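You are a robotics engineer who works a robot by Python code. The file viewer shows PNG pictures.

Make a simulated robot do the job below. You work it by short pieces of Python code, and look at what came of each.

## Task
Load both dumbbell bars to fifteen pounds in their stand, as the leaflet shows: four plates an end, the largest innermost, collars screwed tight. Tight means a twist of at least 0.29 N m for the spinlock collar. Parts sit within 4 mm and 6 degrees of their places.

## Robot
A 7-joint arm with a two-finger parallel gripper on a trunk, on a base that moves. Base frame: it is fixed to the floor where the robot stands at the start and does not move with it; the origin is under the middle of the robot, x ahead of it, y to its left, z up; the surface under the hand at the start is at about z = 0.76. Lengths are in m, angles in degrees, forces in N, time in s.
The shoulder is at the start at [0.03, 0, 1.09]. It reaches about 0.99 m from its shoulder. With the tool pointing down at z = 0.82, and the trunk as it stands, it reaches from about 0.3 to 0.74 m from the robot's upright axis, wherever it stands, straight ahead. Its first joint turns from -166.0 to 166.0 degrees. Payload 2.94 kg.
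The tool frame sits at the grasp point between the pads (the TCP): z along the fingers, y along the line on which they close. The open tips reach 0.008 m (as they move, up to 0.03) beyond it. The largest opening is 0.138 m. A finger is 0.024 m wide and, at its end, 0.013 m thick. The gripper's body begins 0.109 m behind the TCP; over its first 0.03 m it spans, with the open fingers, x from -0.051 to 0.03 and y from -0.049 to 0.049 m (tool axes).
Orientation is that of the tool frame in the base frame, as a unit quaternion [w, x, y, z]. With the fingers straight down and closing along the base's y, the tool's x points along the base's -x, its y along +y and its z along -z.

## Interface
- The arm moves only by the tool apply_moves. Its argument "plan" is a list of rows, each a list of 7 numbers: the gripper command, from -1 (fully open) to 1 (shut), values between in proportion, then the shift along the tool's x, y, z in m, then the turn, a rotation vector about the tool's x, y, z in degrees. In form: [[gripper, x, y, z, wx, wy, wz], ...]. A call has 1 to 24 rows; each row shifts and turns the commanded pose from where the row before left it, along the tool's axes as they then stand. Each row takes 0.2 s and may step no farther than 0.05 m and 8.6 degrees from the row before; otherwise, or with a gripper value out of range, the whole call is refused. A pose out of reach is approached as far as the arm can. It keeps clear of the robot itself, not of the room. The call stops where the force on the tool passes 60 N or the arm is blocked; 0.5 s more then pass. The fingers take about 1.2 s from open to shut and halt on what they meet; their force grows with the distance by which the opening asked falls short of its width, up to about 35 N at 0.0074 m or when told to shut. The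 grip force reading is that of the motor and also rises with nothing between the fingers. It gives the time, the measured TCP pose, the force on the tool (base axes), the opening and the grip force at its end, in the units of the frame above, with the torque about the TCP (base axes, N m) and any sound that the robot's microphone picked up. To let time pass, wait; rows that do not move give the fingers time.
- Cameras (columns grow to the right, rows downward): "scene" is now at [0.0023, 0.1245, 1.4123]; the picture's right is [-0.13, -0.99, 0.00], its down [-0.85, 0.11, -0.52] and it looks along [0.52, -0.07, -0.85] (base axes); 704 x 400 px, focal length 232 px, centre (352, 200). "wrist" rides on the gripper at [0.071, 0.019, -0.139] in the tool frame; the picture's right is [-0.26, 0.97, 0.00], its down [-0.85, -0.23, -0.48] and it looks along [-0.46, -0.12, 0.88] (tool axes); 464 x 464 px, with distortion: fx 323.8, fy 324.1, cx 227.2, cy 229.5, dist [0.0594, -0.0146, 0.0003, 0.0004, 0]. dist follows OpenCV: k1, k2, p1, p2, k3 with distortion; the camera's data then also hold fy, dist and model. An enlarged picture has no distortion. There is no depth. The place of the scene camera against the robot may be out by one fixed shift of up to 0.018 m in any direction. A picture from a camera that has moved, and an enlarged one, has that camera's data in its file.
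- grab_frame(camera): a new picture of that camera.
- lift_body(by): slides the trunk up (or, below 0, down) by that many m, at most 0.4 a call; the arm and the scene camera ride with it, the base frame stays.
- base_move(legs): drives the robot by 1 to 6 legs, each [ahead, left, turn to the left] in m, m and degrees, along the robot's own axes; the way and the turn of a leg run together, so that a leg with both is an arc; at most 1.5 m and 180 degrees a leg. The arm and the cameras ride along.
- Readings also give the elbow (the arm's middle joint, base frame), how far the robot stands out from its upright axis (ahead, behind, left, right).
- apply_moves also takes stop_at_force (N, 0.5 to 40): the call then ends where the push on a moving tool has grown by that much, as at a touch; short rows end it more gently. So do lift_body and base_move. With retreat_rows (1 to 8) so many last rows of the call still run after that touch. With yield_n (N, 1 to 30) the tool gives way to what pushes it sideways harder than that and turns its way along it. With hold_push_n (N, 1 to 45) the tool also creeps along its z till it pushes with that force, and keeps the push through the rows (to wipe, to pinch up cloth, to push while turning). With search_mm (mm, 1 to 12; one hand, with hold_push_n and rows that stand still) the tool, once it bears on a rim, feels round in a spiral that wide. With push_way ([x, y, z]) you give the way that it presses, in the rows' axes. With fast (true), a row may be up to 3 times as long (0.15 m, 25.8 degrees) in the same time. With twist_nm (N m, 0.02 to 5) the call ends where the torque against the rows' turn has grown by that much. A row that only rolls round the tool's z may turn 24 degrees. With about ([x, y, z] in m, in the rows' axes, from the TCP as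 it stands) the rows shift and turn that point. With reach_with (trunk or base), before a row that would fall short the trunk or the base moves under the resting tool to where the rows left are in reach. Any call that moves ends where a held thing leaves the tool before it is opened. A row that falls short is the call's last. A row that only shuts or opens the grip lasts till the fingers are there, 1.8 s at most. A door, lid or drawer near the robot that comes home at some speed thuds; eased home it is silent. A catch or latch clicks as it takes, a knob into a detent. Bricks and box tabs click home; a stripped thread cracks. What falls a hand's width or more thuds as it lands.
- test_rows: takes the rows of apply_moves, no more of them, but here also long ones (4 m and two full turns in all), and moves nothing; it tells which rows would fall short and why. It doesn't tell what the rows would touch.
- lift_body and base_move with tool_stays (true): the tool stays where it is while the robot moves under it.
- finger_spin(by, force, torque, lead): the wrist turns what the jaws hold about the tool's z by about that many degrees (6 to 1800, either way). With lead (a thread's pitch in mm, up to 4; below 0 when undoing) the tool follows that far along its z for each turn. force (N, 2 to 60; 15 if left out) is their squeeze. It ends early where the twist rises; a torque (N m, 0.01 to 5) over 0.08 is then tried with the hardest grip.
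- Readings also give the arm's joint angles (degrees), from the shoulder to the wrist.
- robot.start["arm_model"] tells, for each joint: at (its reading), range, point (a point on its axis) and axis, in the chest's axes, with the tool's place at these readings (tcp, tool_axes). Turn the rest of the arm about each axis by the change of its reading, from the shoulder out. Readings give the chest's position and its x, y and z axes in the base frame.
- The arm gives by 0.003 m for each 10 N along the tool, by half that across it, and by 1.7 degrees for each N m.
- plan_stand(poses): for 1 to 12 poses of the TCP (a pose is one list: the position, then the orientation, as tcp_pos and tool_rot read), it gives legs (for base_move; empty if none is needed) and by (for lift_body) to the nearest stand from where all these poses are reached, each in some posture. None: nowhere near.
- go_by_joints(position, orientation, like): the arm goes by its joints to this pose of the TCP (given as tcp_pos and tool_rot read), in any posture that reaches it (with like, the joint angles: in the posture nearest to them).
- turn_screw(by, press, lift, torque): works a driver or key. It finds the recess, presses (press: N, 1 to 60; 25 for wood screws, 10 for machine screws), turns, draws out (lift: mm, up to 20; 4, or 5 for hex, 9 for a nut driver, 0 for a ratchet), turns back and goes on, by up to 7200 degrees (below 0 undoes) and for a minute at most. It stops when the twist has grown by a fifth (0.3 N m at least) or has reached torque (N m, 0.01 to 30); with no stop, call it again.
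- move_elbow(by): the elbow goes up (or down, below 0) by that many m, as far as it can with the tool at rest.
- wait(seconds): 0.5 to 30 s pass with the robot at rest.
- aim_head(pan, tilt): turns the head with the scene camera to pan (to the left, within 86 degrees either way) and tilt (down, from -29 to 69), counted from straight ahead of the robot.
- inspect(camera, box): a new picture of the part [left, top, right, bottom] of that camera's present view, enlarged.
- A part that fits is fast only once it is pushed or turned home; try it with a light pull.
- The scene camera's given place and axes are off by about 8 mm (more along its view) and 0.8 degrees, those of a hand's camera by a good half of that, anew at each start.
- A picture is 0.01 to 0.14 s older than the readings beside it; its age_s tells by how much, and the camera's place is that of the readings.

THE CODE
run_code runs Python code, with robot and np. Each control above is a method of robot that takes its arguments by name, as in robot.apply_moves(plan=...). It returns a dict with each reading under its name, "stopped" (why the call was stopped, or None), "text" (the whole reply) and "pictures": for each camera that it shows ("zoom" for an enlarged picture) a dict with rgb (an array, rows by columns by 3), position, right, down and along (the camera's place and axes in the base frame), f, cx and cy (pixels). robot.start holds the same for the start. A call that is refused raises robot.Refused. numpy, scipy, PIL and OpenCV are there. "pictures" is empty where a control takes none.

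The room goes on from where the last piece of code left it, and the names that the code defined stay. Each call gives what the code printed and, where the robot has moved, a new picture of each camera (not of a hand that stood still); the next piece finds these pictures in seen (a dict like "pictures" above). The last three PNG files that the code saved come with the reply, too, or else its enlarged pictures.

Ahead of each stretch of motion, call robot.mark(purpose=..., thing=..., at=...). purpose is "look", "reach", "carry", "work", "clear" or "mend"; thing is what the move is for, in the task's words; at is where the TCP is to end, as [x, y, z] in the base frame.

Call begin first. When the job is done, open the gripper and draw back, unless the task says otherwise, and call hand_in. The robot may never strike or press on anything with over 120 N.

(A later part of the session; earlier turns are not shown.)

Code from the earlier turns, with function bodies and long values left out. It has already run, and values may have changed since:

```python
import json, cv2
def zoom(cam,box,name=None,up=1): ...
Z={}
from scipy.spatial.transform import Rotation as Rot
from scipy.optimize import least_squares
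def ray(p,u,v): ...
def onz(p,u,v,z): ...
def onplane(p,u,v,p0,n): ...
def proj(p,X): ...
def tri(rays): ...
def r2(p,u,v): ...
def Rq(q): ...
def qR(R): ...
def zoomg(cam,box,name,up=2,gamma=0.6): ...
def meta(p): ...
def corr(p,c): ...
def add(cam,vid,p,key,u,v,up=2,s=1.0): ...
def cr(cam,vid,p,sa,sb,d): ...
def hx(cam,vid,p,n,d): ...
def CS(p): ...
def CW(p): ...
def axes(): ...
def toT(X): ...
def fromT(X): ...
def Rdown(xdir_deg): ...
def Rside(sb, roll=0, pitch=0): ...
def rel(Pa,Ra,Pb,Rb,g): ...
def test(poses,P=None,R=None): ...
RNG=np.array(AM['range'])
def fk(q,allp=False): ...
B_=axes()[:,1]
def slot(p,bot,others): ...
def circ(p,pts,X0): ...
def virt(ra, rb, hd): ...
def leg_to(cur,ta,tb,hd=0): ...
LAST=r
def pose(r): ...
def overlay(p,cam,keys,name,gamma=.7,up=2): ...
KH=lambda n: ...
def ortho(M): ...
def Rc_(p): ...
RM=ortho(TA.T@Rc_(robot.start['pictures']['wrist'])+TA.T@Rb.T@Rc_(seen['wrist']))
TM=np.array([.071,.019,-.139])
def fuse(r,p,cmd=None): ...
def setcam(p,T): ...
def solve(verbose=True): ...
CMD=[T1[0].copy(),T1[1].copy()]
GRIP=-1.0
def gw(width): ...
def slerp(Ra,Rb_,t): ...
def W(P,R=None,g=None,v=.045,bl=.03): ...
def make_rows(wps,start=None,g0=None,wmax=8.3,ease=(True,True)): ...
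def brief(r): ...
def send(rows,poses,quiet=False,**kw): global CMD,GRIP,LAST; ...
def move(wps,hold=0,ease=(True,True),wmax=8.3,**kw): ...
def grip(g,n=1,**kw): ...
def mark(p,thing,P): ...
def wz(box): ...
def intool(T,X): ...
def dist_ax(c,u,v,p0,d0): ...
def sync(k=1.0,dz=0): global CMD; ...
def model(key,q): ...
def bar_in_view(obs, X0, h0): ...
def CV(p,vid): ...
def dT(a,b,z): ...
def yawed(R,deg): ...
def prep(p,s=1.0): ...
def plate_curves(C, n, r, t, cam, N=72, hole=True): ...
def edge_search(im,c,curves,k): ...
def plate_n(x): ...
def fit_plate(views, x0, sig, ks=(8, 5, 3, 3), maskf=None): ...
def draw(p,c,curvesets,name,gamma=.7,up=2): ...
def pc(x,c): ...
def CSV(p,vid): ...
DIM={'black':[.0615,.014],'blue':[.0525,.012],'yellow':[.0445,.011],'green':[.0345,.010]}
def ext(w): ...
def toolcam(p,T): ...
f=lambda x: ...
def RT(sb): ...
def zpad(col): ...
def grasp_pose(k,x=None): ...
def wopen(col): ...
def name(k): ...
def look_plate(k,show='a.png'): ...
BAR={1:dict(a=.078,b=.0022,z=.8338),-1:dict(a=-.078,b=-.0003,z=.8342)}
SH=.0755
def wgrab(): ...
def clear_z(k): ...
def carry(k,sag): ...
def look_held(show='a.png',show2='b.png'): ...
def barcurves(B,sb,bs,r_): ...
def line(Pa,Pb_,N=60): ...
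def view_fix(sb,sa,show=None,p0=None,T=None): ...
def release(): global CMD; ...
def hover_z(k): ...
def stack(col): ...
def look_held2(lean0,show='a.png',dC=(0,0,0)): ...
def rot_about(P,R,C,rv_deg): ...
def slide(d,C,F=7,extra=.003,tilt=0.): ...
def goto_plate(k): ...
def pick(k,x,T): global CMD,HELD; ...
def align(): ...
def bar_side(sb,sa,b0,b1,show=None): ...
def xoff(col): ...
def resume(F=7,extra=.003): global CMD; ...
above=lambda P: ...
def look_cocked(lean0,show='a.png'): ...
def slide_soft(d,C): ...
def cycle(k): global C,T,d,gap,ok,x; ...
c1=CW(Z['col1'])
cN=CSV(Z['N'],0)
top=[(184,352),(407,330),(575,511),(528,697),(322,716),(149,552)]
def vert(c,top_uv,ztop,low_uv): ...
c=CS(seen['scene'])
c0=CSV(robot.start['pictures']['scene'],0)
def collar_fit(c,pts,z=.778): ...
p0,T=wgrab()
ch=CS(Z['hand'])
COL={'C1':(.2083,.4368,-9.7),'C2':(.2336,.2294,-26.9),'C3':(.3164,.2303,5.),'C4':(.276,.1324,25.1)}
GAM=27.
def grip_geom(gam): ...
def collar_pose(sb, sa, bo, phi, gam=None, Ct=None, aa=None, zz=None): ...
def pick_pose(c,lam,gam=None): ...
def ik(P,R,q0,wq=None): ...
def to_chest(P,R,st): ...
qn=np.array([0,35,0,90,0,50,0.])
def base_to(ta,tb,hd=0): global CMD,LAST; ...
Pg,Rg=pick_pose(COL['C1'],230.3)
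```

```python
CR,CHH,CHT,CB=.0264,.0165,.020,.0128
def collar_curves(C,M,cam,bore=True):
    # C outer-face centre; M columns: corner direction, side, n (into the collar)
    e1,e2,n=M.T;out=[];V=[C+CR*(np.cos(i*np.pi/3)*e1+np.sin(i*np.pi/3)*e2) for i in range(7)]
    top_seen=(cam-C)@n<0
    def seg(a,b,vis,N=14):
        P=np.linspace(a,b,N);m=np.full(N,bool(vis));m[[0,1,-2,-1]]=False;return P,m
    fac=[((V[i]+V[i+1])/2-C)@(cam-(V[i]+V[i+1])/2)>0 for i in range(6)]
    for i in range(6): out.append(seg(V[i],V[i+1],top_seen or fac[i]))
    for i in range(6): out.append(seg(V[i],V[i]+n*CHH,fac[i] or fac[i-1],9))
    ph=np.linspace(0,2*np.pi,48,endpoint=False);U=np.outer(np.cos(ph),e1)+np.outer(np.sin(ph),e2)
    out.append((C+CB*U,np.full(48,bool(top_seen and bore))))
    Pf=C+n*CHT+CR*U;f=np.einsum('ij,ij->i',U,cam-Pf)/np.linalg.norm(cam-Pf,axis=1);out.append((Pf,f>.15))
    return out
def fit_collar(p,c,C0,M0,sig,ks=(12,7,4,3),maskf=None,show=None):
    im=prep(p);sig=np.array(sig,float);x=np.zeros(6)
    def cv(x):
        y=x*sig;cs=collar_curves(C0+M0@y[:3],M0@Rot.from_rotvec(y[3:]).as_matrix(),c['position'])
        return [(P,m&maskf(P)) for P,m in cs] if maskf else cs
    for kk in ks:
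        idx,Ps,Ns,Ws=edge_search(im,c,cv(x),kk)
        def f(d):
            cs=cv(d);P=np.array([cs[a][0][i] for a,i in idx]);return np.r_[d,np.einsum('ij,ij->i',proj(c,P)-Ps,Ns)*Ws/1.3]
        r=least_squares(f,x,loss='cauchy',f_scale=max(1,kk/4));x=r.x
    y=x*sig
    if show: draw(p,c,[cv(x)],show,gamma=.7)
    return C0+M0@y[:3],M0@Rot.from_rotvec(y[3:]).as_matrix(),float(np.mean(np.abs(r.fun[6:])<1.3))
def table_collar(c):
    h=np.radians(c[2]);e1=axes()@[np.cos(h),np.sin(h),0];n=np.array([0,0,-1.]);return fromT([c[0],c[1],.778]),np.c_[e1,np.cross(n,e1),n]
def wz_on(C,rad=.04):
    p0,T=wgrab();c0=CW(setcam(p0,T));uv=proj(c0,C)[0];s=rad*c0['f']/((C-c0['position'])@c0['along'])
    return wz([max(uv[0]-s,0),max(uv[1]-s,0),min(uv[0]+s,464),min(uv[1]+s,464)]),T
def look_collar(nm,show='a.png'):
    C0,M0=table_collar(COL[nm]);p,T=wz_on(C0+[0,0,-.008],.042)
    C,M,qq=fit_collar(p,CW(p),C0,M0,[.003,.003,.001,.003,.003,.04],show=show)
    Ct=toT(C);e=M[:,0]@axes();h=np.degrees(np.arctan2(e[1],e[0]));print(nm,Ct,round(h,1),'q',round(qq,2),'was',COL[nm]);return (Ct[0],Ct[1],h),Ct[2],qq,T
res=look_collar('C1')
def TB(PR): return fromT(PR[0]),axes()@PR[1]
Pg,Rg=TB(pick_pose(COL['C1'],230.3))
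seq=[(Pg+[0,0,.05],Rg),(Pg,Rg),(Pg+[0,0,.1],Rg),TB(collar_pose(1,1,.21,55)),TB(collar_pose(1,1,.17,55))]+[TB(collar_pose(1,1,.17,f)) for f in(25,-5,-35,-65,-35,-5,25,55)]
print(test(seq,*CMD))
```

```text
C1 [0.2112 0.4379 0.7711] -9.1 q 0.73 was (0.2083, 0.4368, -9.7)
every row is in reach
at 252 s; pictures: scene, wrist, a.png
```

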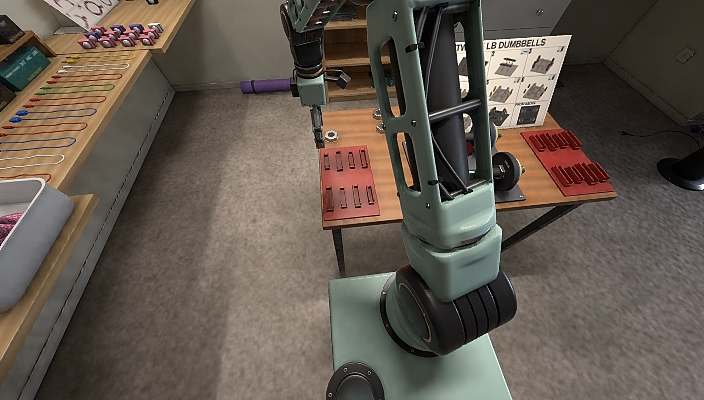

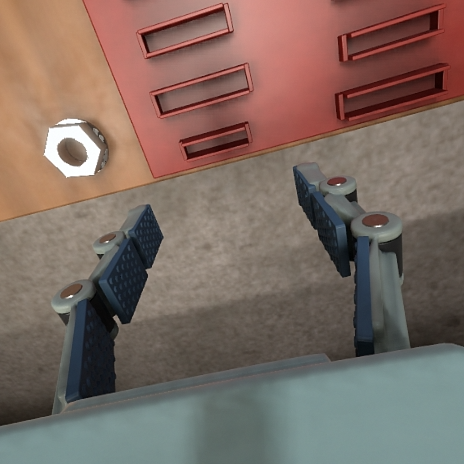

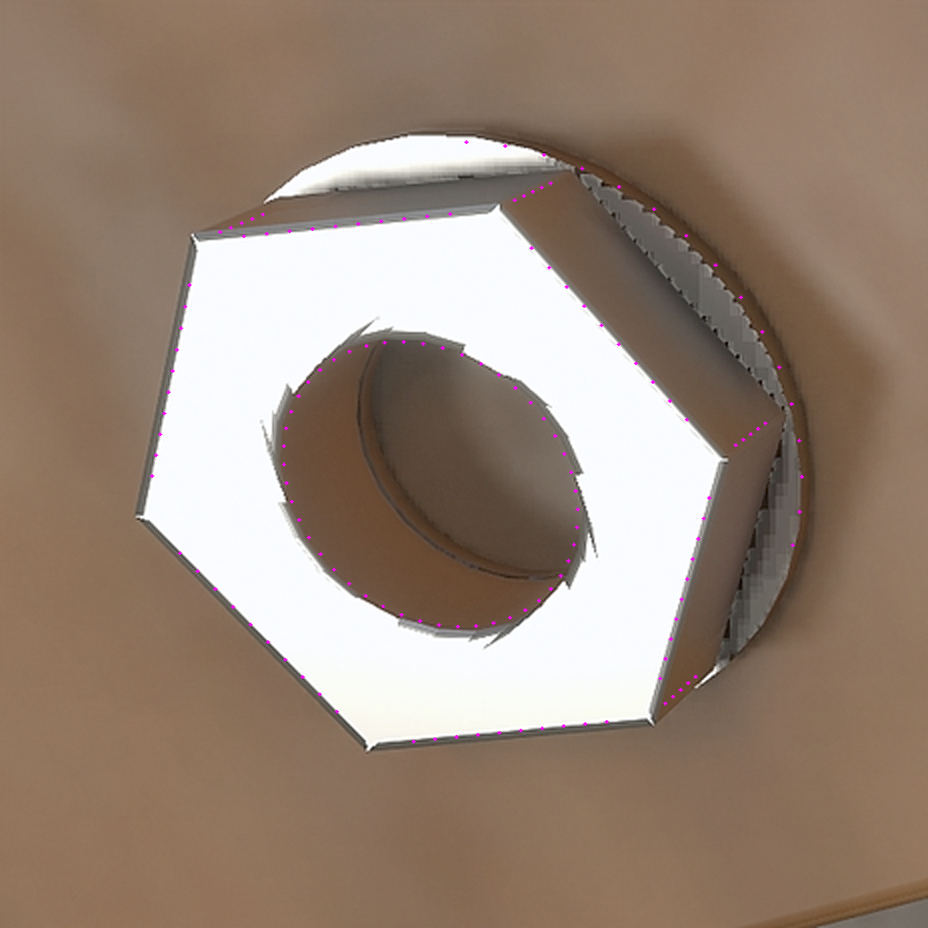

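```python
CB=.0132
def collar_curves(C,M,cam,dr=0.,bore=True):
    e1,e2,n=M.T;out=[];D=[np.cos(i*np.pi/3)*e1+np.sin(i*np.pi/3)*e2 for i in range(7)];V=[C+CR*d for d in D];Vt=[C+(CR+dr)*d for d in D]
    top_seen=(cam-C)@n<0
    def seg(a,b,vis,N=14):
        P=np.linspace(a,b,N);m=np.full(N,bool(vis));m[[0,1,-2,-1]]=False;return P,m
    fac=[((V[i]+V[i+1])/2-C)@(cam-(V[i]+V[i+1])/2)>0 for i in range(6)]
    for i in range(6): out.append(seg(Vt[i],Vt[i+1],top_seen or fac[i]))
    for i in range(6): out.append(seg(V[i],V[i]+n*CHH,fac[i] or fac[i-1],9))
    ph=np.linspace(0,2*np.pi,48,endpoint=False);U=np.outer(np.cos(ph),e1)+np.outer(np.sin(ph),e2)
    out.append((C+CB*U,np.full(48,bool(top_seen and bore))))
    Pf=C+n*CHT+CR*U;f=np.einsum('ij,ij->i',U,cam-Pf)/np.linalg.norm(cam-Pf,axis=1);out.append((Pf,f>.15))
    return out
def rob(r,s): return np.sign(r)*s*np.sqrt(np.log1p((r/s)**2))
def fit_collar(p,c,C0,M0,sig,ks=(12,7,4,3),maskf=None,show=None):
    im=prep(p);sig=np.array(list(sig)+[.0002],float);x=np.zeros(7)
    def cv(x):
        y=x*sig;cs=collar_curves(C0+M0@y[:3],M0@Rot.from_rotvec(y[3:6]).as_matrix(),c['position'],y[6]-.0002)
        return [(P,m&maskf(P)) for P,m in cs] if maskf else cs
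    for kk in ks:
        idx,Ps,Ns,Ws=edge_search(im,c,cv(x),kk)
        def e(d):
            cs=cv(d);P=np.array([cs[a][0][i] for a,i in idx]);return np.einsum('ij,ij->i',proj(c,P)-Ps,Ns)*Ws
        r=least_squares(lambda d:np.r_[d,rob(e(d),max(1.2,kk/3))/3],x,diff_step=None,method='lm');x=r.x
    y=x*sig
    if show: draw(p,c,[cv(x)],show,gamma=.7)
    return C0+M0@y[:3],M0@Rot.from_rotvec(y[3:6]).as_matrix(),float(np.mean(np.abs(e(x))<2))
def look_collar(nm,show='a.png',sz=.0005):
    C0,M0=table_collar(COL[nm]);p,T=wz_on(C0+[0,0,-.008],.046)
    C,M,qq=fit_collar(p,CW(p),C0,M0,[.003,.003,sz,.002,.002,.04],show=show)
    Ct=toT(C);e=M[:,0]@axes();h=np.degrees(np.arctan2(e[1],e[0]));print(nm,Ct,round(h,1),'q',round(qq,2),'was',COL[nm]);return (Ct[0],Ct[1],h),Ct[2],qq,T
res=look_collar('C1')
mark('reach','spinlock collar',Pg)
r=move([W(Pg+dT(0,0,.10),Rg,gw(.068),bl=.03),W(Pg+dT(0,0,.045),v=.03)])
res=look_collar('C1');print(r['joint angles'])
```

```text
C1 [0.2075 0.437  0.7779] -9.7 q 0.93 was (0.2083, 0.4368, -9.7)
t253.7 T [0.2024 0.4269 0.8405] err mm [ 1.2 -1.4 -1.1] deg [-0.25 -0.06  0.09] F [-0.   0.4  0.3] M [ 0.02  0.04 -0.01] w 0.068 gf 0.1 stop: None {}
C1 [0.2093 0.4376 0.7779] -9.8 q 0.91 was (0.2083, 0.4368, -9.7)
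[4.9, 48.7, 11.3, 87.1, 24.1, 28.6, -68.5]
at 254 s; pictures: scene, wrist, a.png
```

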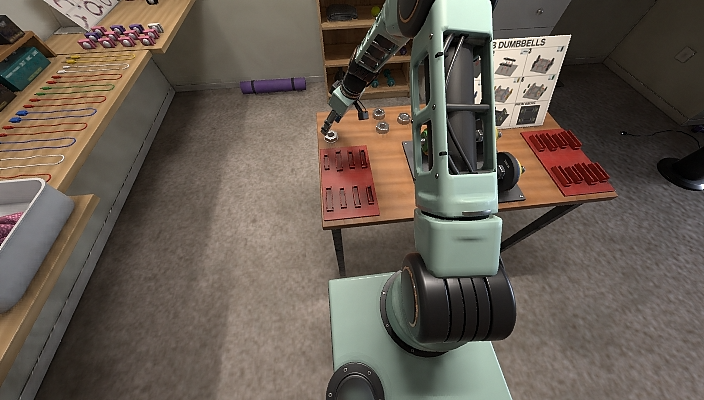

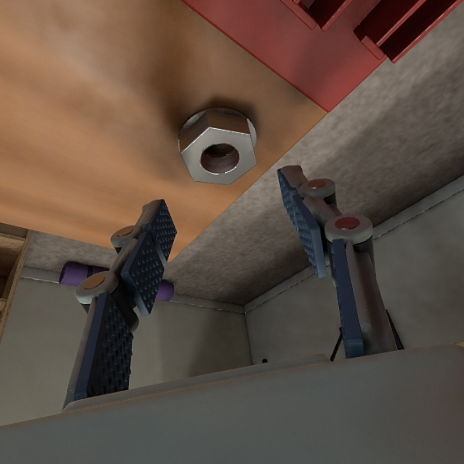

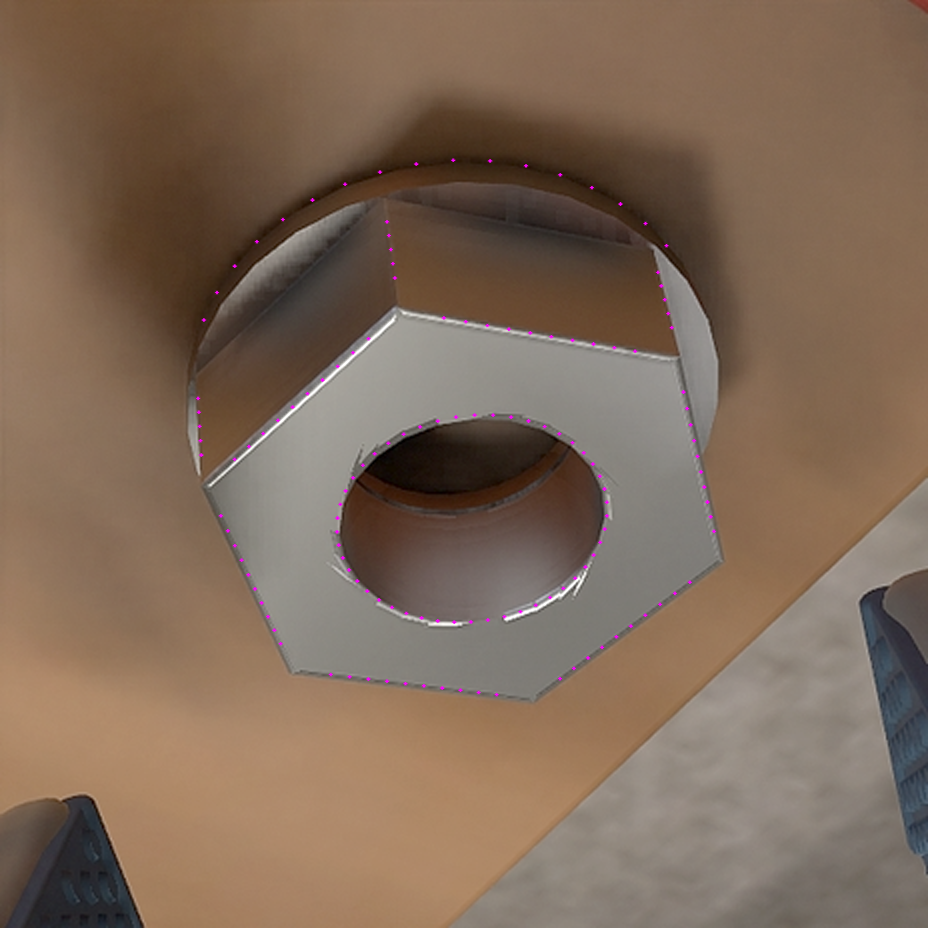

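```python
def pick_collar(nm,lam,res):
    global CMD,HC
    cc,z,qq,T=res;COL[nm]=cc
    lam=cc[2]+60*round((lam-cc[2])/60)
    CMD=[CMD[0]+.5*(T[0]-CMD[0]),slerp(CMD[1],T[1],.4)]
    Pg,Rg=TB(pick_pose(cc,lam));mark('reach','spinlock collar',Pg)
    move([W(Pg+[0,0,.0003],Rg,v=.015)])
    cc2,z,qq,T=look_collar(nm,'a.png')
    C,M=table_collar(cc2);C[2]=z
    want,n=grip_geom(GAM);Ct=intool(T,C);e=Ct-want;print('collar in tool',Ct,'off mm',(e*1e3).round(1),'along n',round(e@n*1e3,1))
    assert qq>.7 and np.abs(e).max()<.005
    rows=[];poses=[]
    if abs(e@n)>.0013 or abs(e[1])>.002 or np.linalg.norm(e)>.003:
        Pn=CMD[0]+CMD[1]@e;rows.append(rel(CMD[0],CMD[1],Pn,CMD[1],GRIP));poses.append((Pn,CMD[1]));Ct=Ct-.8*e
    rows.append([1.,0,0,0,0,0,0]);poses.append(poses[-1] if poses else tuple(CMD))
    r=send(rows,poses);Ct[1]=0
    m=np.array([n[2],0,-n[0]]);HC=dict(C=Ct,M=np.c_[m,np.cross(n,m),n])
    return r
def look_hc(show='a.png',sig=(.001,.001,.001,.02,.02,.01)):
    p0,T=wgrab();C0=T[0]+T[1]@HC['C'];M0=T[1]@HC['M'];p,T=wz_on(C0+M0[:,2]*.008,.042)
    def mk(P):
        Pt=(P-T[0])@T[1];return (np.abs(Pt[:,1])<.0215)|(Pt[:,0]>.014)
    C,M,qq=fit_collar(p,CW(p),C0,M0,sig,maskf=mk,show=show)
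    Ct=intool(T,C);Mt=T[1].T@M
    print('collar in tool',Ct,'tilt vs nominal deg',np.degrees(Rot.from_matrix(HC['M'].T@Mt).as_rotvec()).round(2),'q',round(qq,2),'| table',toT(C),'axis',M[:,2]@axes())
    return Ct,Mt,qq,T
r=pick_collar('C1',230,res)
Ct,Mt,qq,T=look_hc('b.png')
```

```text
t255.2 T [0.2006 0.4283 0.7975] err mm [-1.6 -0.8  0.6] deg [ 0.11 -0.17 -0.08] F [-0.1  0.2  0.4] M [ 0.    0.   -0.02] w 0.068 gf 0.1 stop: None {}
C1 [0.208  0.4369 0.7778] -10.0 q 0.97 was (np.float64(0.20930090304558382), np.float64(0.43756188726655365), np.float64(-9.791996644200774))
collar in tool [-0.0005 -0.0003  0.0225] off mm [ 1.  -0.3  0.9] along n 1.3
t256.3 T [0.2008 0.4284 0.7974] err mm [-1.4 -0.7  0.5] deg [ 0.19 -0.14  0.04] F [-0.3  0.1 -0.2] M [0.   0.01 0.04] w 0.0459 gf 34.2 stop: None {}
collar in tool [-0.0007 -0.0001  0.023 ] tilt vs nominal deg [ 0.12  0.17 -0.09] q 1.0 | table [0.2083 0.4374 0.7773] axis [ 0.0008  0.     -1.    ]
at 256 s; pictures: scene, wrist, a.png, b.png
```

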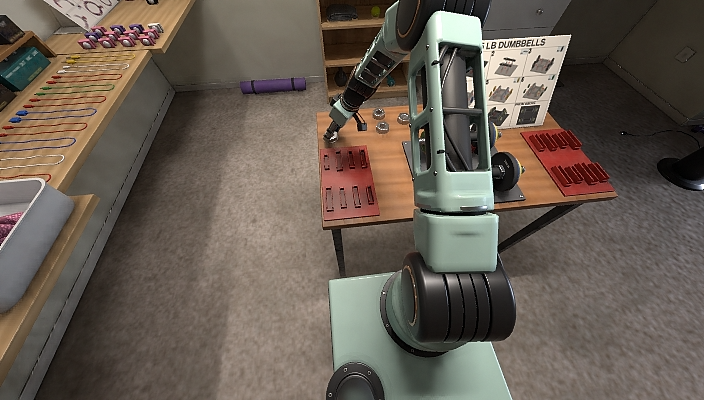

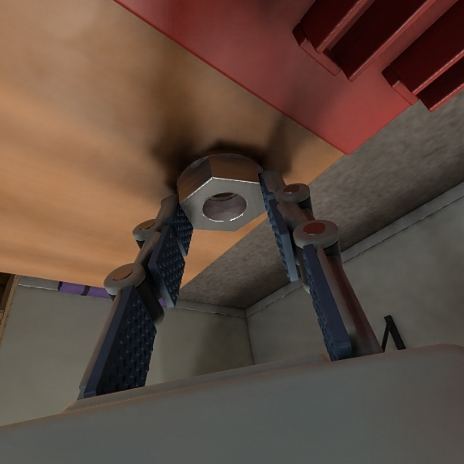

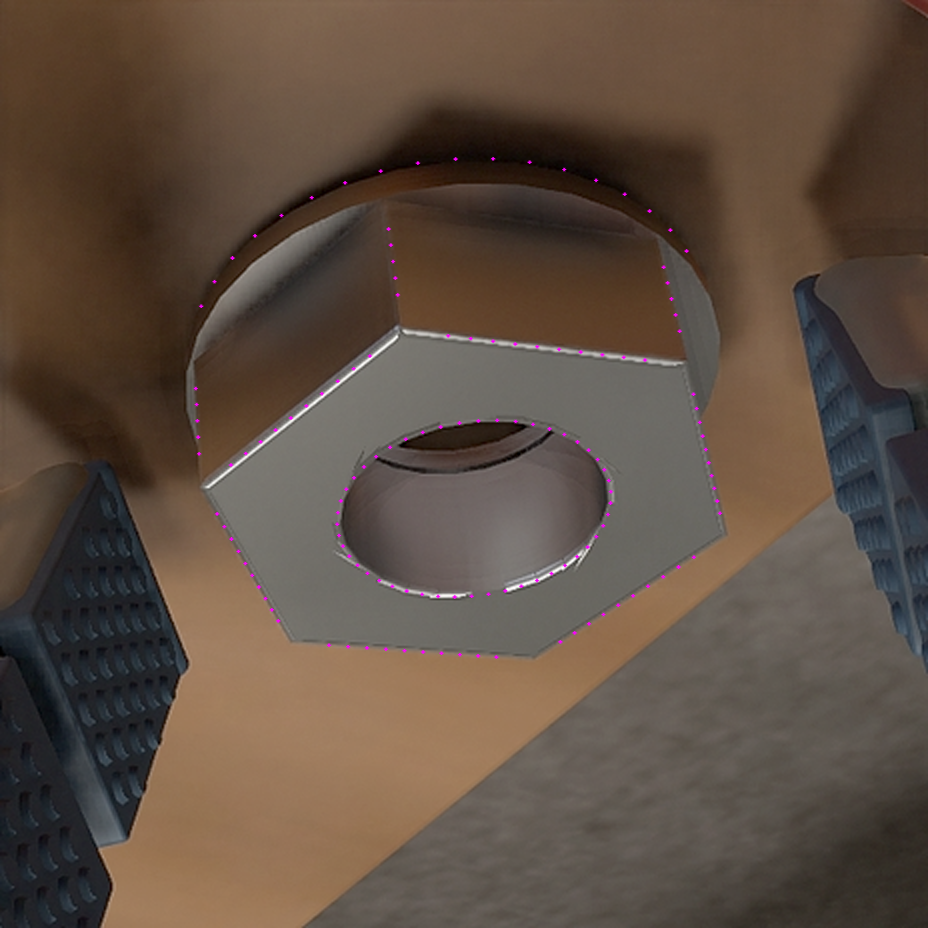

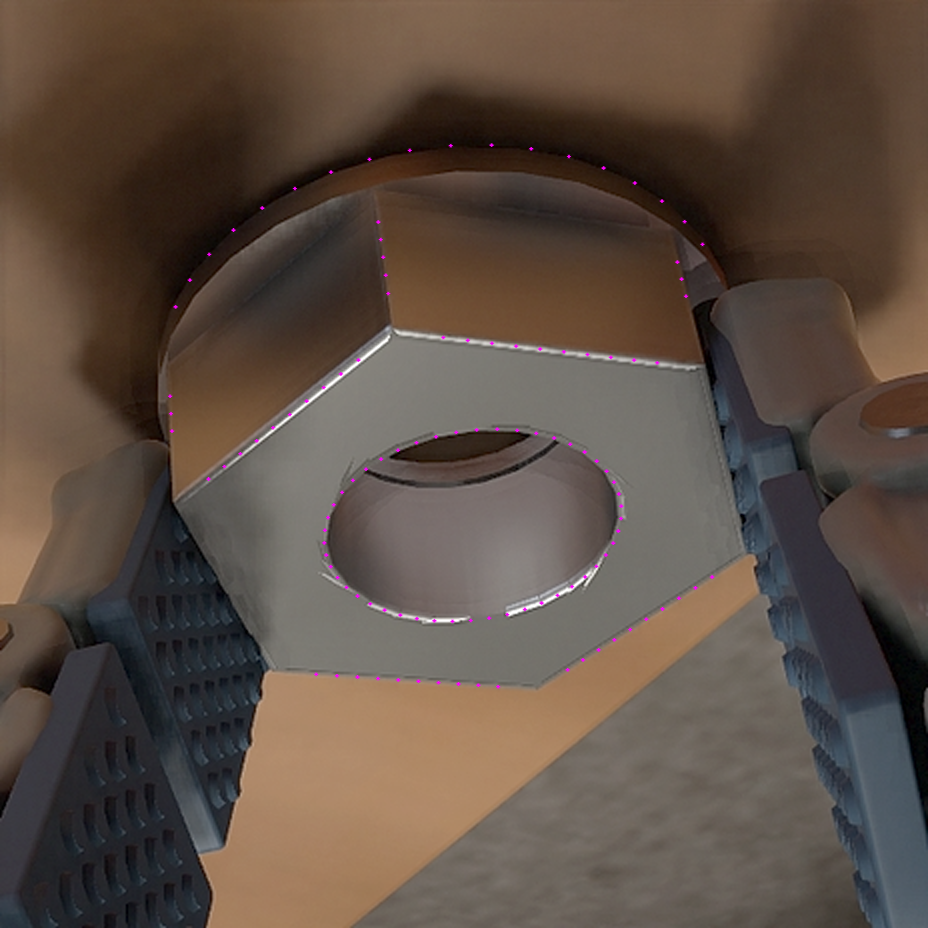

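```python
import itertools
def boxpts(x,y,z,n=3): return np.array(list(itertools.product(np.linspace(*x,n),np.linspace(*y,n),np.linspace(*z,n))))
def cylpts(r,zs): return np.array([[r*np.cos(t),r*np.sin(t),z] for z in zs for t in np.linspace(0,2*np.pi,12,endpoint=False)])
HAND={'body':boxpts((-.03,.03),(-.049,.049),(-.18,-.109),4),'motor':boxpts((-.051,-.03),(-.025,.025),(-.18,-.12)),'cam':boxpts((.055,.095),(.002,.036),(-.19,-.138)),
'wrist':np.r_[cylpts(.034,[-.2,-.22]),cylpts(.05,[-.245,-.272,-.31])],'knuckle':np.r_[boxpts((-.013,.013),(.035,.058),(-.055,0)),boxpts((-.013,.013),(-.058,-.035),(-.055,0))]}
def sd_box(P,lo,hi):
    d=np.maximum(np.array(lo)-P,P-np.array(hi));return np.linalg.norm(np.maximum(d,0),axis=1)+np.minimum(d.max(1),0)
def sd_cyl(P,a,b0,b1,r):
    d=np.c_[np.hypot(P[:,0]-a,P[:,2]-.834)-r,np.maximum(b0-P[:,1],P[:,1]-b1)];return np.linalg.norm(np.maximum(d,0),axis=1)+np.minimum(d.max(1),0)
def world_sd(P):
    o={'table':sd_box(P,(-.17,-.49,.7),(.37,.49,.758)),'stand':sd_box(P,(-.148,-.168,.7),(.148,.168,.77))}
    o['racks']=np.min([sd_box(P,(sa*.078-.045,min(sb*.317,sb*.472),.7),(sa*.078+.045,max(sb*.317,sb*.472),.791)) for sa in(1,-1) for sb in(1,-1)],0)
    L=[]
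    for sa in(1,-1):
        L.append(sd_cyl(P,sa*.078,-.152,.152,.015));L.append(sd_cyl(P,sa*.078,-.145,.145,.0265))
        for col in DIM:
            for sb in(1,-1):
                b0=sb*(SH+stack(col));b1=b0+sb*(DIM[col][1]+.002);L.append(sd_cyl(P,sa*.078,min(b0,b1),max(b0,b1),DIM[col][0]))
    o['dumbbells']=np.min(L,0)
    u=np.array([.49,0,.872]);nn=np.array([.872,0,-.49]);D=P-[.174,0,.758];o['leaflet']=sd_box(np.c_[D@nn,P[:,1],D@u],(0,-.418,0),(.1,.007,.31))
    return o
def clearance(poses):
    best={}
    for i,(P,R) in enumerate(poses):
        for nm,pts in HAND.items():
            for w,dv in world_sd(toT(P+pts@R.T)).items():
                if w not in best or dv.min()<best[w][0]: best[w]=(round(float(dv.min()),3),nm,i)
    return best
for sb in(1,-1):
    for sa in(1,-1):
        for f in(-70,-60,50,60): print(sb,sa,f,clearance([TB(collar_pose(sb,sa,b,f)) for b in(.142,.185)]))
```

```text
1 1 -70 {'table': (0.021, 'knuckle', 0), 'stand': (0.009, 'knuckle', 0), 'racks': (0.01, 'body', 1), 'dumbbells': (0.018, 'knuckle', 0), 'leaflet': (0.197, 'knuckle', 0)}
1 1 -60 {'table': (0.026, 'knuckle', 1), 'stand': (0.014, 'knuckle', 0), 'racks': (0.02, 'body', 1), 'dumbbells': (0.018, 'knuckle', 0), 'leaflet': (0.199, 'knuckle', 0)}
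1 1 50 {'table': (0.031, 'knuckle', 0), 'stand': (0.019, 'knuckle', 0), 'racks': (0.03, 'body', 1), 'dumbbells': (0.018, 'knuckle', 0), 'leaflet': (0.159, 'knuckle', 0)}
1 1 60 {'table': (0.026, 'knuckle', 1), 'stand': (0.014, 'knuckle', 0), 'racks': (0.02, 'body', 1), 'dumbbells': (0.018, 'knuckle', 0), 'leaflet': (0.159, 'knuckle', 0)}
1 -1 -70 {'table': (0.021, 'knuckle', 0), 'stand': (0.009, 'knuckle', 0), 'racks': (0.01, 'body', 1), 'dumbbells': (0.018, 'knuckle', 0), 'leaflet': (0.308, 'knuckle', 0)}
1 -1 -60 {'table': (0.026, 'knuckle', 1), 'stand': (0.014, 'knuckle', 0), 'racks': (0.02, 'body', 1), 'dumbbells': (0.018, 'knuckle', 0), 'leaflet': (0.301, 'knuckle', 0)}
1 -1 50 {'table': (0.031, 'knuckle', 0), 'stand': (0.019, 'knuckle', 0), 'racks': (0.03, 'body', 1), 'dumbbells': (0.018, 'knuckle', 0), 'leaflet': (0.251, 'knuckle', 0)}
1 -1 60 {'table': (0.026, 'knuckle', 1), 'stand': (0.014, 'knuckle', 0), 'racks': (0.02, 'body', 1), 'dumbbells': (0.018, 'knuckle', 0), 'leaflet': (0.254, 'knuckle', 0)}
-1 1 -70 {'table': (0.021, 'knuckle', 0), 'stand': (0.009, 'knuckle', 0), 'racks': (0.01, 'body', 1), 'dumbbells': (0.018, 'knuckle', 0), 'leaflet': (0.116, 'knuckle', 1)}
-1 1 -60 {'table': (0.026, 'knuckle', 1), 'stand': (0.014, 'knuckle', 0), 'racks': (0.02, 'body', 1), 'dumbbells': (0.018, 'knuckle', 0), 'leaflet': (0.12, 'knuckle', 1)}
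-1 1 50 {'table': (0.031, 'knuckle', 0), 'stand': (0.019, 'knuckle', 0), 'racks': (0.03, 'body', 1), 'dumbbells': (0.018, 'knuckle', 0), 'leaflet': (0.02, 'wrist', 0)}
-1 1 60 {'table': (0.026, 'knuckle', 1), 'stand': (0.014, 'knuckle', 0), 'racks': (0.02, 'body', 1), 'dumbbells': (0.018, 'knuckle', 0), 'leaflet': (-0.003, 'cam', 0)}
-1 -1 -70 {'table': (0.021, 'knuckle', 0), 'stand': (0.009, 'knuckle', 0), 'racks': (0.01, 'body', 1), 'dumbbells': (0.018, 'knuckle', 0), 'leaflet': (0.263, 'knuckle', 0)}
-1 -1 -60 {'table': (0.026, 'knuckle', 1), 'stand': (0.014, 'knuckle', 0), 'racks': (0.02, 'body', 1), 'dumbbells': (0.018, 'knuckle', 0), 'leaflet': (0.256, 'knuckle', 1)}
-1 -1 50 {'table': (0.031, 'knuckle', 0), 'stand': (0.019, 'knuckle', 0), 'racks': (0.03, 'body', 1), 'dumbbells': (0.018, 'knuckle', 0), 'leaflet': (0.155, 'wrist', 0)}
-1 -1 60 {'table': (0.026, 'knuckle', 1), 'stand': (0.014, 'knuckle', 0), 'racks': (0.02, 'body', 1), 'dumbbells': (0.018, 'knuckle', 0), 'leaflet': (0.131, 'wrist', 0)}
at 256 s; pictures: none, as the robot has not moved
```

```python
HC['C']=(HC['C']+Ct)/2;HC['C'][1]=0
END={(1,1):dict(a=.0775,z=.834,tip=.1522),(1,-1):dict(a=-.0785,z=.834,tip=.1497),(-1,1):dict(a=.0775,z=.8337,tip=.1478),(-1,-1):dict(a=-.0783,z=.8336,tip=.1503)}
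def cpose(e,bo,phi,Ct=None,da=0,dz=0): return TB(collar_pose(e[0],e[1],bo,phi,Ct=HC['C'] if Ct is None else Ct,aa=END[e]['a']+da,zz=END[e]['z']+dz))
def carry_collar(e,phi0,go=True):
    bo=END[e]['tip']+CHT+.012;Pp,Rp=cpose(e,bo,phi0);mark('carry','spinlock collar',cpose(e,bo-.015,phi0)[0])
    w=[W(CMD[0]+[0,0,.02],v=.02,bl=.005),W(CMD[0]+[0,0,.11],v=.04,bl=.04),W(Pp+dT(0,e[0]*.05,.04),Rp,v=.04,bl=.03),W(Pp+dT(0,e[0]*.015,0),v=.025,bl=.01),W(Pp,v=.015)]
    rows,poses=make_rows(w);cl=clearance(poses[2:]);print(len(rows),cl)
    print(robot.test_rows(plan=rows[:24])['text'])
    if go and min(v[0] for v in cl.values())>.008: return send(rows,poses)
E=(1,1)
r=carry_collar(E,60);print(r['joint angles'],r['elbow'])
Ct,Mt,qq,T=look_hc('a.png')
Z['t']=wz([130,60,330,260]);c=CW(Z['t'])
def rings(e,bs,r_=.0125):
    ph=np.linspace(0,2*np.pi,48,endpoint=False)
    return [(fromT(np.c_[END[e]['a']+r_*np.cos(ph),np.full(48,e[0]*b),END[e]['z']+r_*np.sin(ph)]),np.ones(48,bool)) for b in bs]
tp=END[E]['tip'];draw(Z['t'],c,[rings(E,[tp-.0275,tp-.003])+rings(E,[tp],.0095)+[(P-[0,0,.001],m) for P,m in rings(E,[tp-.0275-.0012],.0345)]],'b.png')
```

```text
22 {'table': (0.025, 'knuckle', 18), 'stand': (0.039, 'knuckle', 19), 'racks': (0.019, 'body', 18), 'dumbbells': (0.053, 'knuckle', 19), 'leaflet': (0.201, 'knuckle', 19)}
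every row is in reach
t261.3 T [0.086  0.204  0.8397] err mm [-0.9 -0.2  0.3] deg [-0.02  0.07 -0.11] F [ 0.8  0.8 -2.8] M [ 0.06 -0.03 -0.01] w 0.0459 gf 34.5 stop: None {}
[-29.2, 89.1, -43.1, 48.5, -16.1, 96.2, -117.5] [0.1677, 0.4634, 1.0712]
collar in tool [-0.0006 -0.0002  0.023 ] tilt vs nominal deg [-0.04  0.05 -0.07] q 0.98 | table [0.0771 0.1835 0.8344] axis [-0.0015 -1.      0.001 ]
at 261 s; pictures: scene, wrist, a.png, b.png
```

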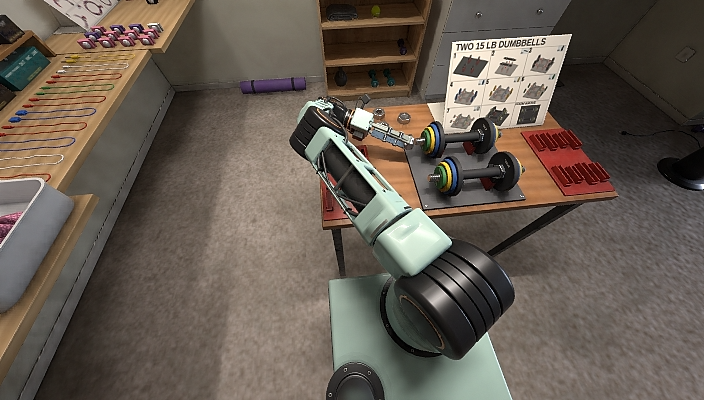

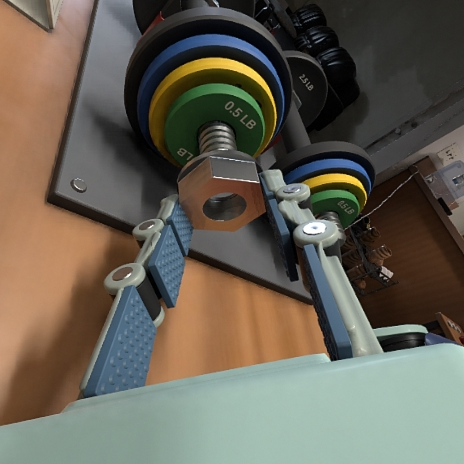

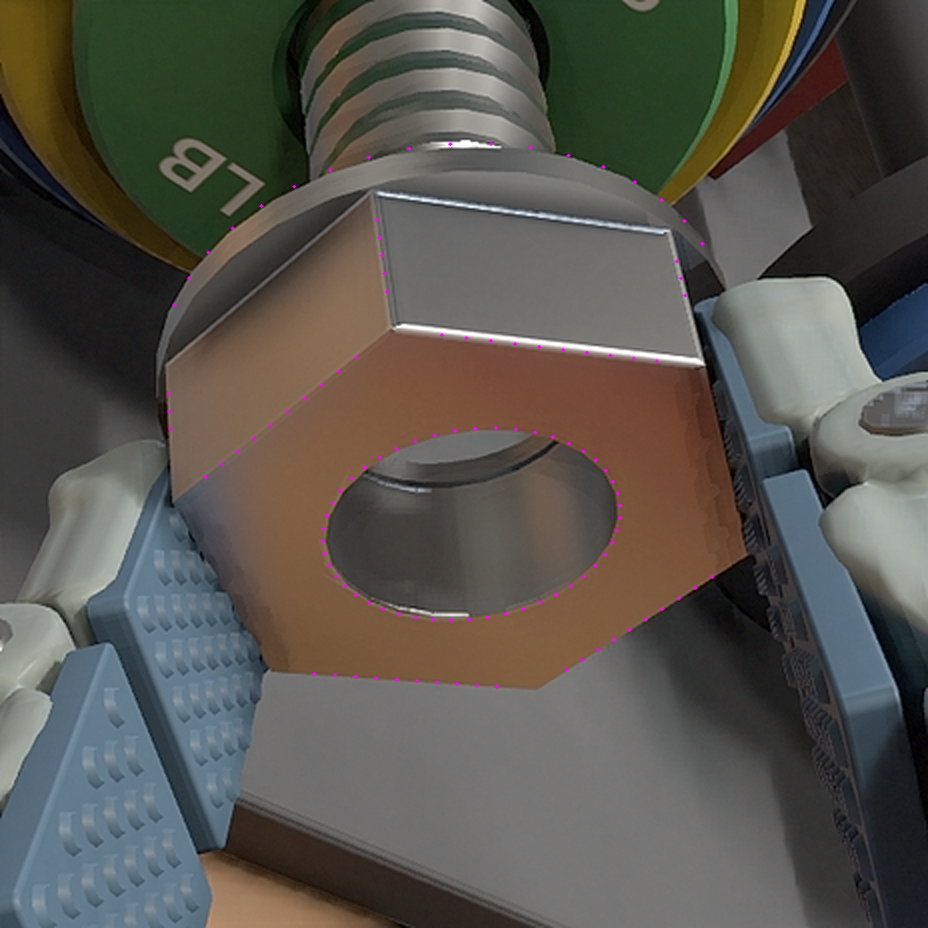

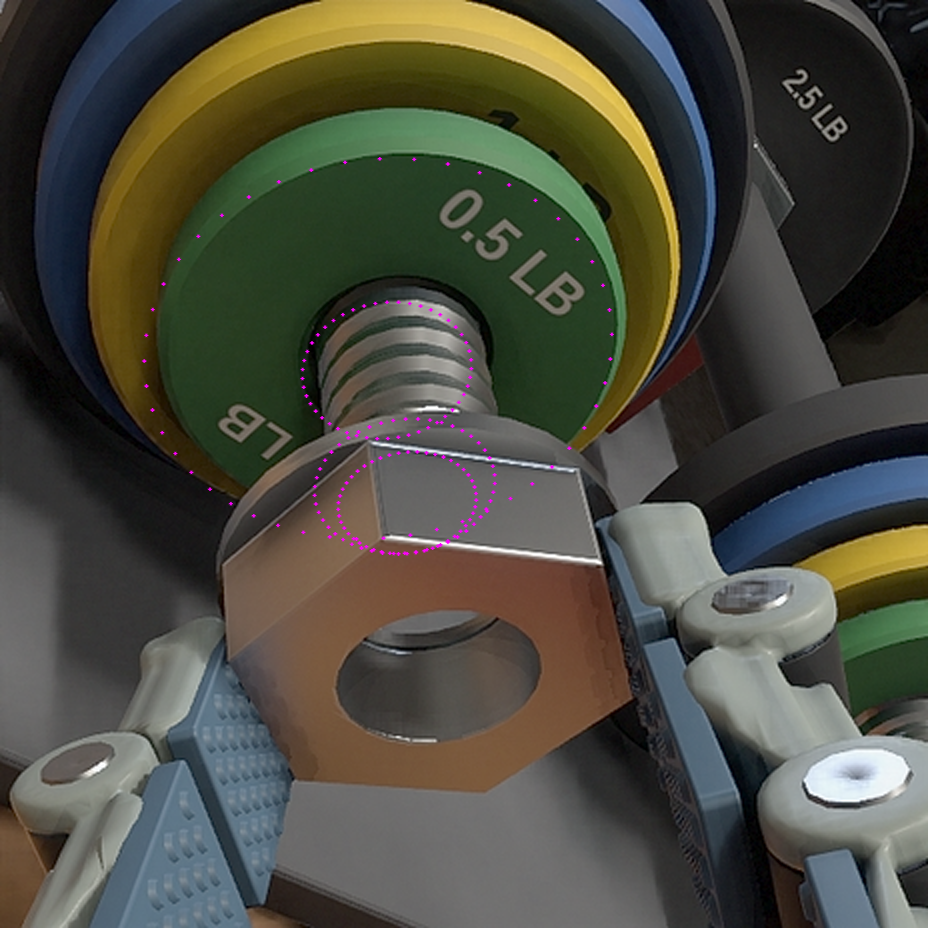

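```python
def hull_mask(c,solids,margin=4):
    H=[cv2.convexHull(proj(c,S_).astype(np.float32)) for S_ in solids]
    return lambda P:np.array([all(cv2.pointPolygonTest(h,(float(u),float(v)),True)<-margin for h in H) for u,v in proj(c,P)])
def collar_solid(C,M):
    ph=np.linspace(0,2*np.pi,24,endpoint=False);U=np.outer(np.cos(ph),M[:,0])+np.outer(np.sin(ph),M[:,1]);return np.r_[C+CR*U,C+CR*U+M[:,2]*CHT]
def finger_solids(T,w):
    return [T[0]+boxpts((-.013,.013),(s*w/2,s*(w/2+.023)),(-.06,.032),2)@T[1].T for s in(1,-1)]
def fit_stack(e,collar=None,show=None):
    sb,sa=e;p0,T=wgrab();c0=CW(setcam(p0,T));bg=END[e]['tip']-.0275
    x0=np.array([END[e]['a'],sb*bg,END[e]['z']-.0008])
    p,T=wz_on(fromT(x0)+dT(0,-sb*.012,0),.062);c=CW(p);im=prep(p)
    solids=finger_solids(T,LAST['grip_width'])+([collar_solid(*collar)] if collar else [])
    ph=np.linspace(0,2*np.pi,24);solids.append(fromT(np.r_[np.c_[x0[0]+.0128*np.cos(ph),np.full(24,sb*(bg+.002)),x0[2]+.0128*np.sin(ph)],np.c_[x0[0]+.0128*np.cos(ph),np.full(24,sb*(bg+.027)),x0[2]+.0128*np.sin(ph)]]))
    mk=hull_mask(c,solids,10)
    def cv(x,masks=None):
        out=[];off=0
        for col in('green','yellow','blue'):
            r_,t_=DIM[col];cs=plate_curves(fromT(x+[0,-sb*(off+t_/2),0]),B_,r_,t_,c['position'],N=96,hole=False);off+=t_
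            out+=[cs[2],cs[1]] if col=='green' else [cs[2]]
        return [(P,m&mm) for (P,m),mm in zip(out,masks)] if masks else out
    masks=[mk(P) for P,m in cv(x0)];d=np.zeros(3)
    for kk in(11,7,4,3):
        idx,Ps,Ns,Ws=edge_search(im,c,cv(x0+d*.002,masks),kk)
        def ee(d):
            cs=cv(x0+d*.002);P=np.array([cs[a][0][i] for a,i in idx]);return np.einsum('ij,ij->i',proj(c,P)-Ps,Ns)*Ws
        d=least_squares(lambda d:np.r_[d,rob(ee(d),max(1,kk/3))/2],d,method='lm').x
    x=x0+d*.002;qq=float(np.mean(np.abs(ee(d))<1.5))
    if show: draw(p,c,[cv(x,masks)],show)
    print('stack face centre',x,'vs expected mm',((x-x0)*1e3).round(1),'q',round(qq,2),len(idx));return x,qq,T
xs,qq,T=fit_stack(E,(T[0]+T[1]@Ct,T[1]@Mt),'a.png')
BAR[1]['z']=.834;BAR[1]['a']=.0775
bar_side(1,1,.126,.138,'b.png')
```

```text
stack face centre [0.0764 0.1223 0.8353] vs expected mm [-1.1 -2.4  2.1] q 0.97 115
bar offset mm [-1.27 -1.6  -1.27] radius [11.48 12.2  12.68] 25 19
at 261 s; pictures: a.png, b.png
```

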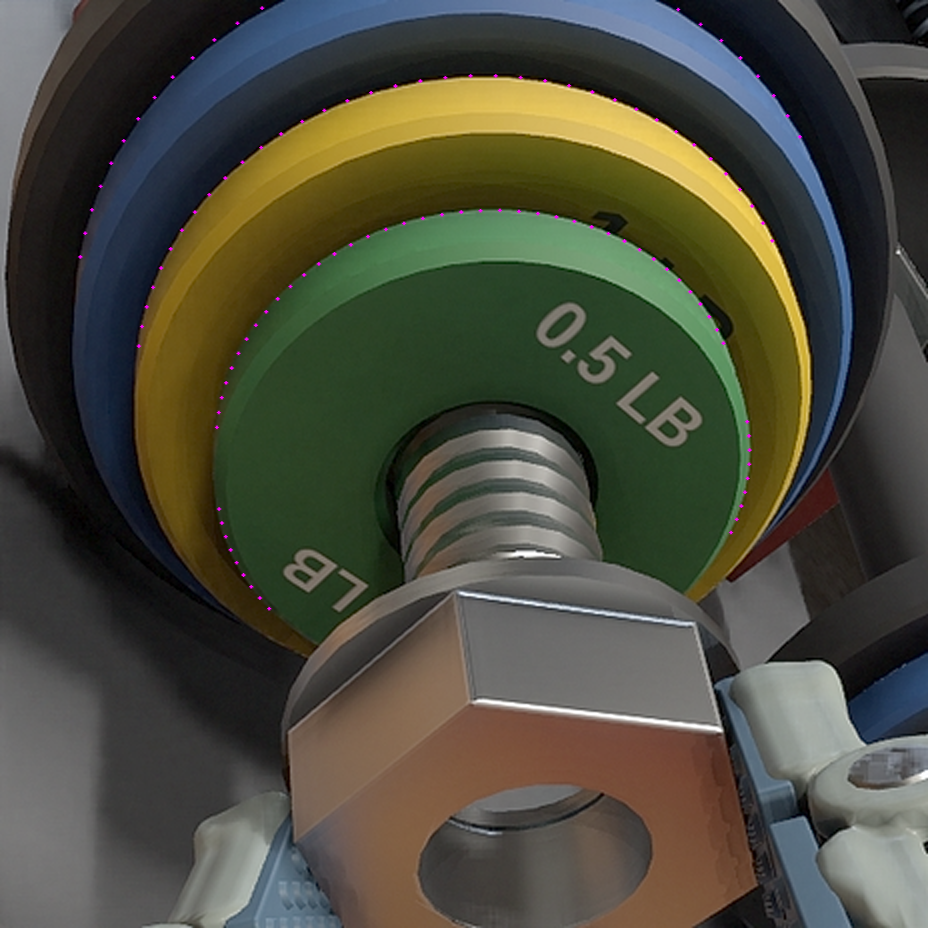

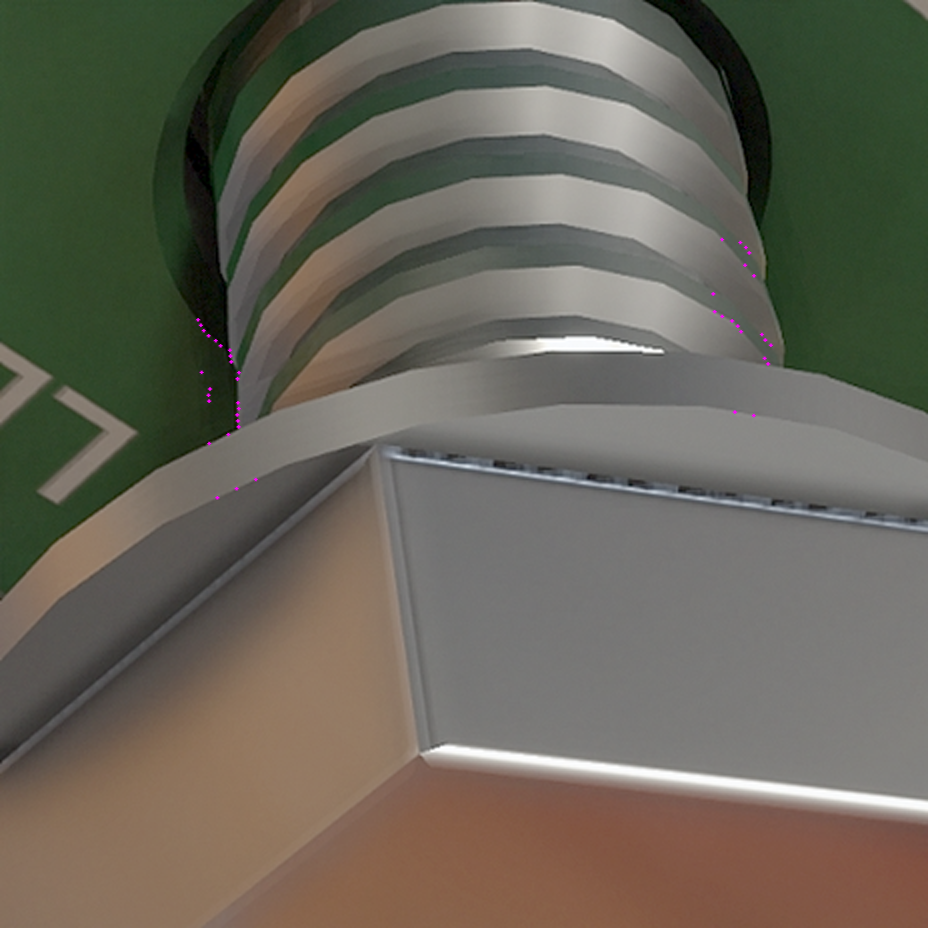

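```python
DZ=.0025;TM2=TM+[0,0,-DZ];ZC=.778+DZ;ZA=.834+DZ
def setcam(p,T):
    q=meta(p); q['position']=T[0]+T[1]@TM2; q['right'],q['down'],q['along']=(T[1]@RM).T
    if 'rgb' in p: q['rgb']=p['rgb']
    return q
for e in END: END[e]['z']+=DZ
def grip_geom(gam):
    g=np.radians(gam);n=np.array([np.sin(g),0,np.cos(g)]);tip=np.array([0,0,.0315-DZ])
    depth=.0142-.012*np.sin(g);m=np.array([np.cos(g),0,-np.sin(g)])
    return tip-depth*n+m*.003,n
def pick_pose(c,lam,gam=None):
    gam=GAM if gam is None else gam;g=np.radians(gam);l=np.radians(lam)
    n=np.array([0,0,-1.]);u=np.array([np.cos(l),np.sin(l),0])
    z=np.cos(g)*n-np.sin(g)*u;x=np.cos(g)*u+np.sin(g)*n;R=np.c_[x,np.cross(z,x),z]
    return np.array([c[0],c[1],ZC])-R@grip_geom(gam)[0],R
def table_collar(c):
    h=np.radians(c[2]);e1=axes()@[np.cos(h),np.sin(h),0];n=np.array([0,0,-1.]);return fromT([c[0],c[1],ZC]),np.c_[e1,np.cross(n,e1),n]
_wsd=world_sd
def world_sd(P): return _wsd(P-[0,0,DZ])
HC['C']=HC['C']-[0,0,DZ]
Ct,Mt,qq,T=look_hc('a.png')
xs,qq,T=fit_stack(E,(T[0]+T[1]@Ct,T[1]@Mt),'b.png')
print(grip_geom(GAM))
Z['t']=zoom('scene',[385,115,455,160]);overlay(Z['t'],'s',[],'c.png')
```

```text
collar in tool [-0.0006 -0.0002  0.0205] tilt vs nominal deg [-0.04  0.07 -0.07] q 0.98 | table [0.0781 0.1857 0.8349] axis [-0.0012 -1.      0.0011]
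stack face centre [0.0773 0.1244 0.8358] vs expected mm [-0.2 -0.3  0.1] q 1.0 117
(array([-0.0013,  0.    ,  0.0198]), array([0.454, 0.   , 0.891]))
at 261 s; pictures: a.png, b.png, c.png
```

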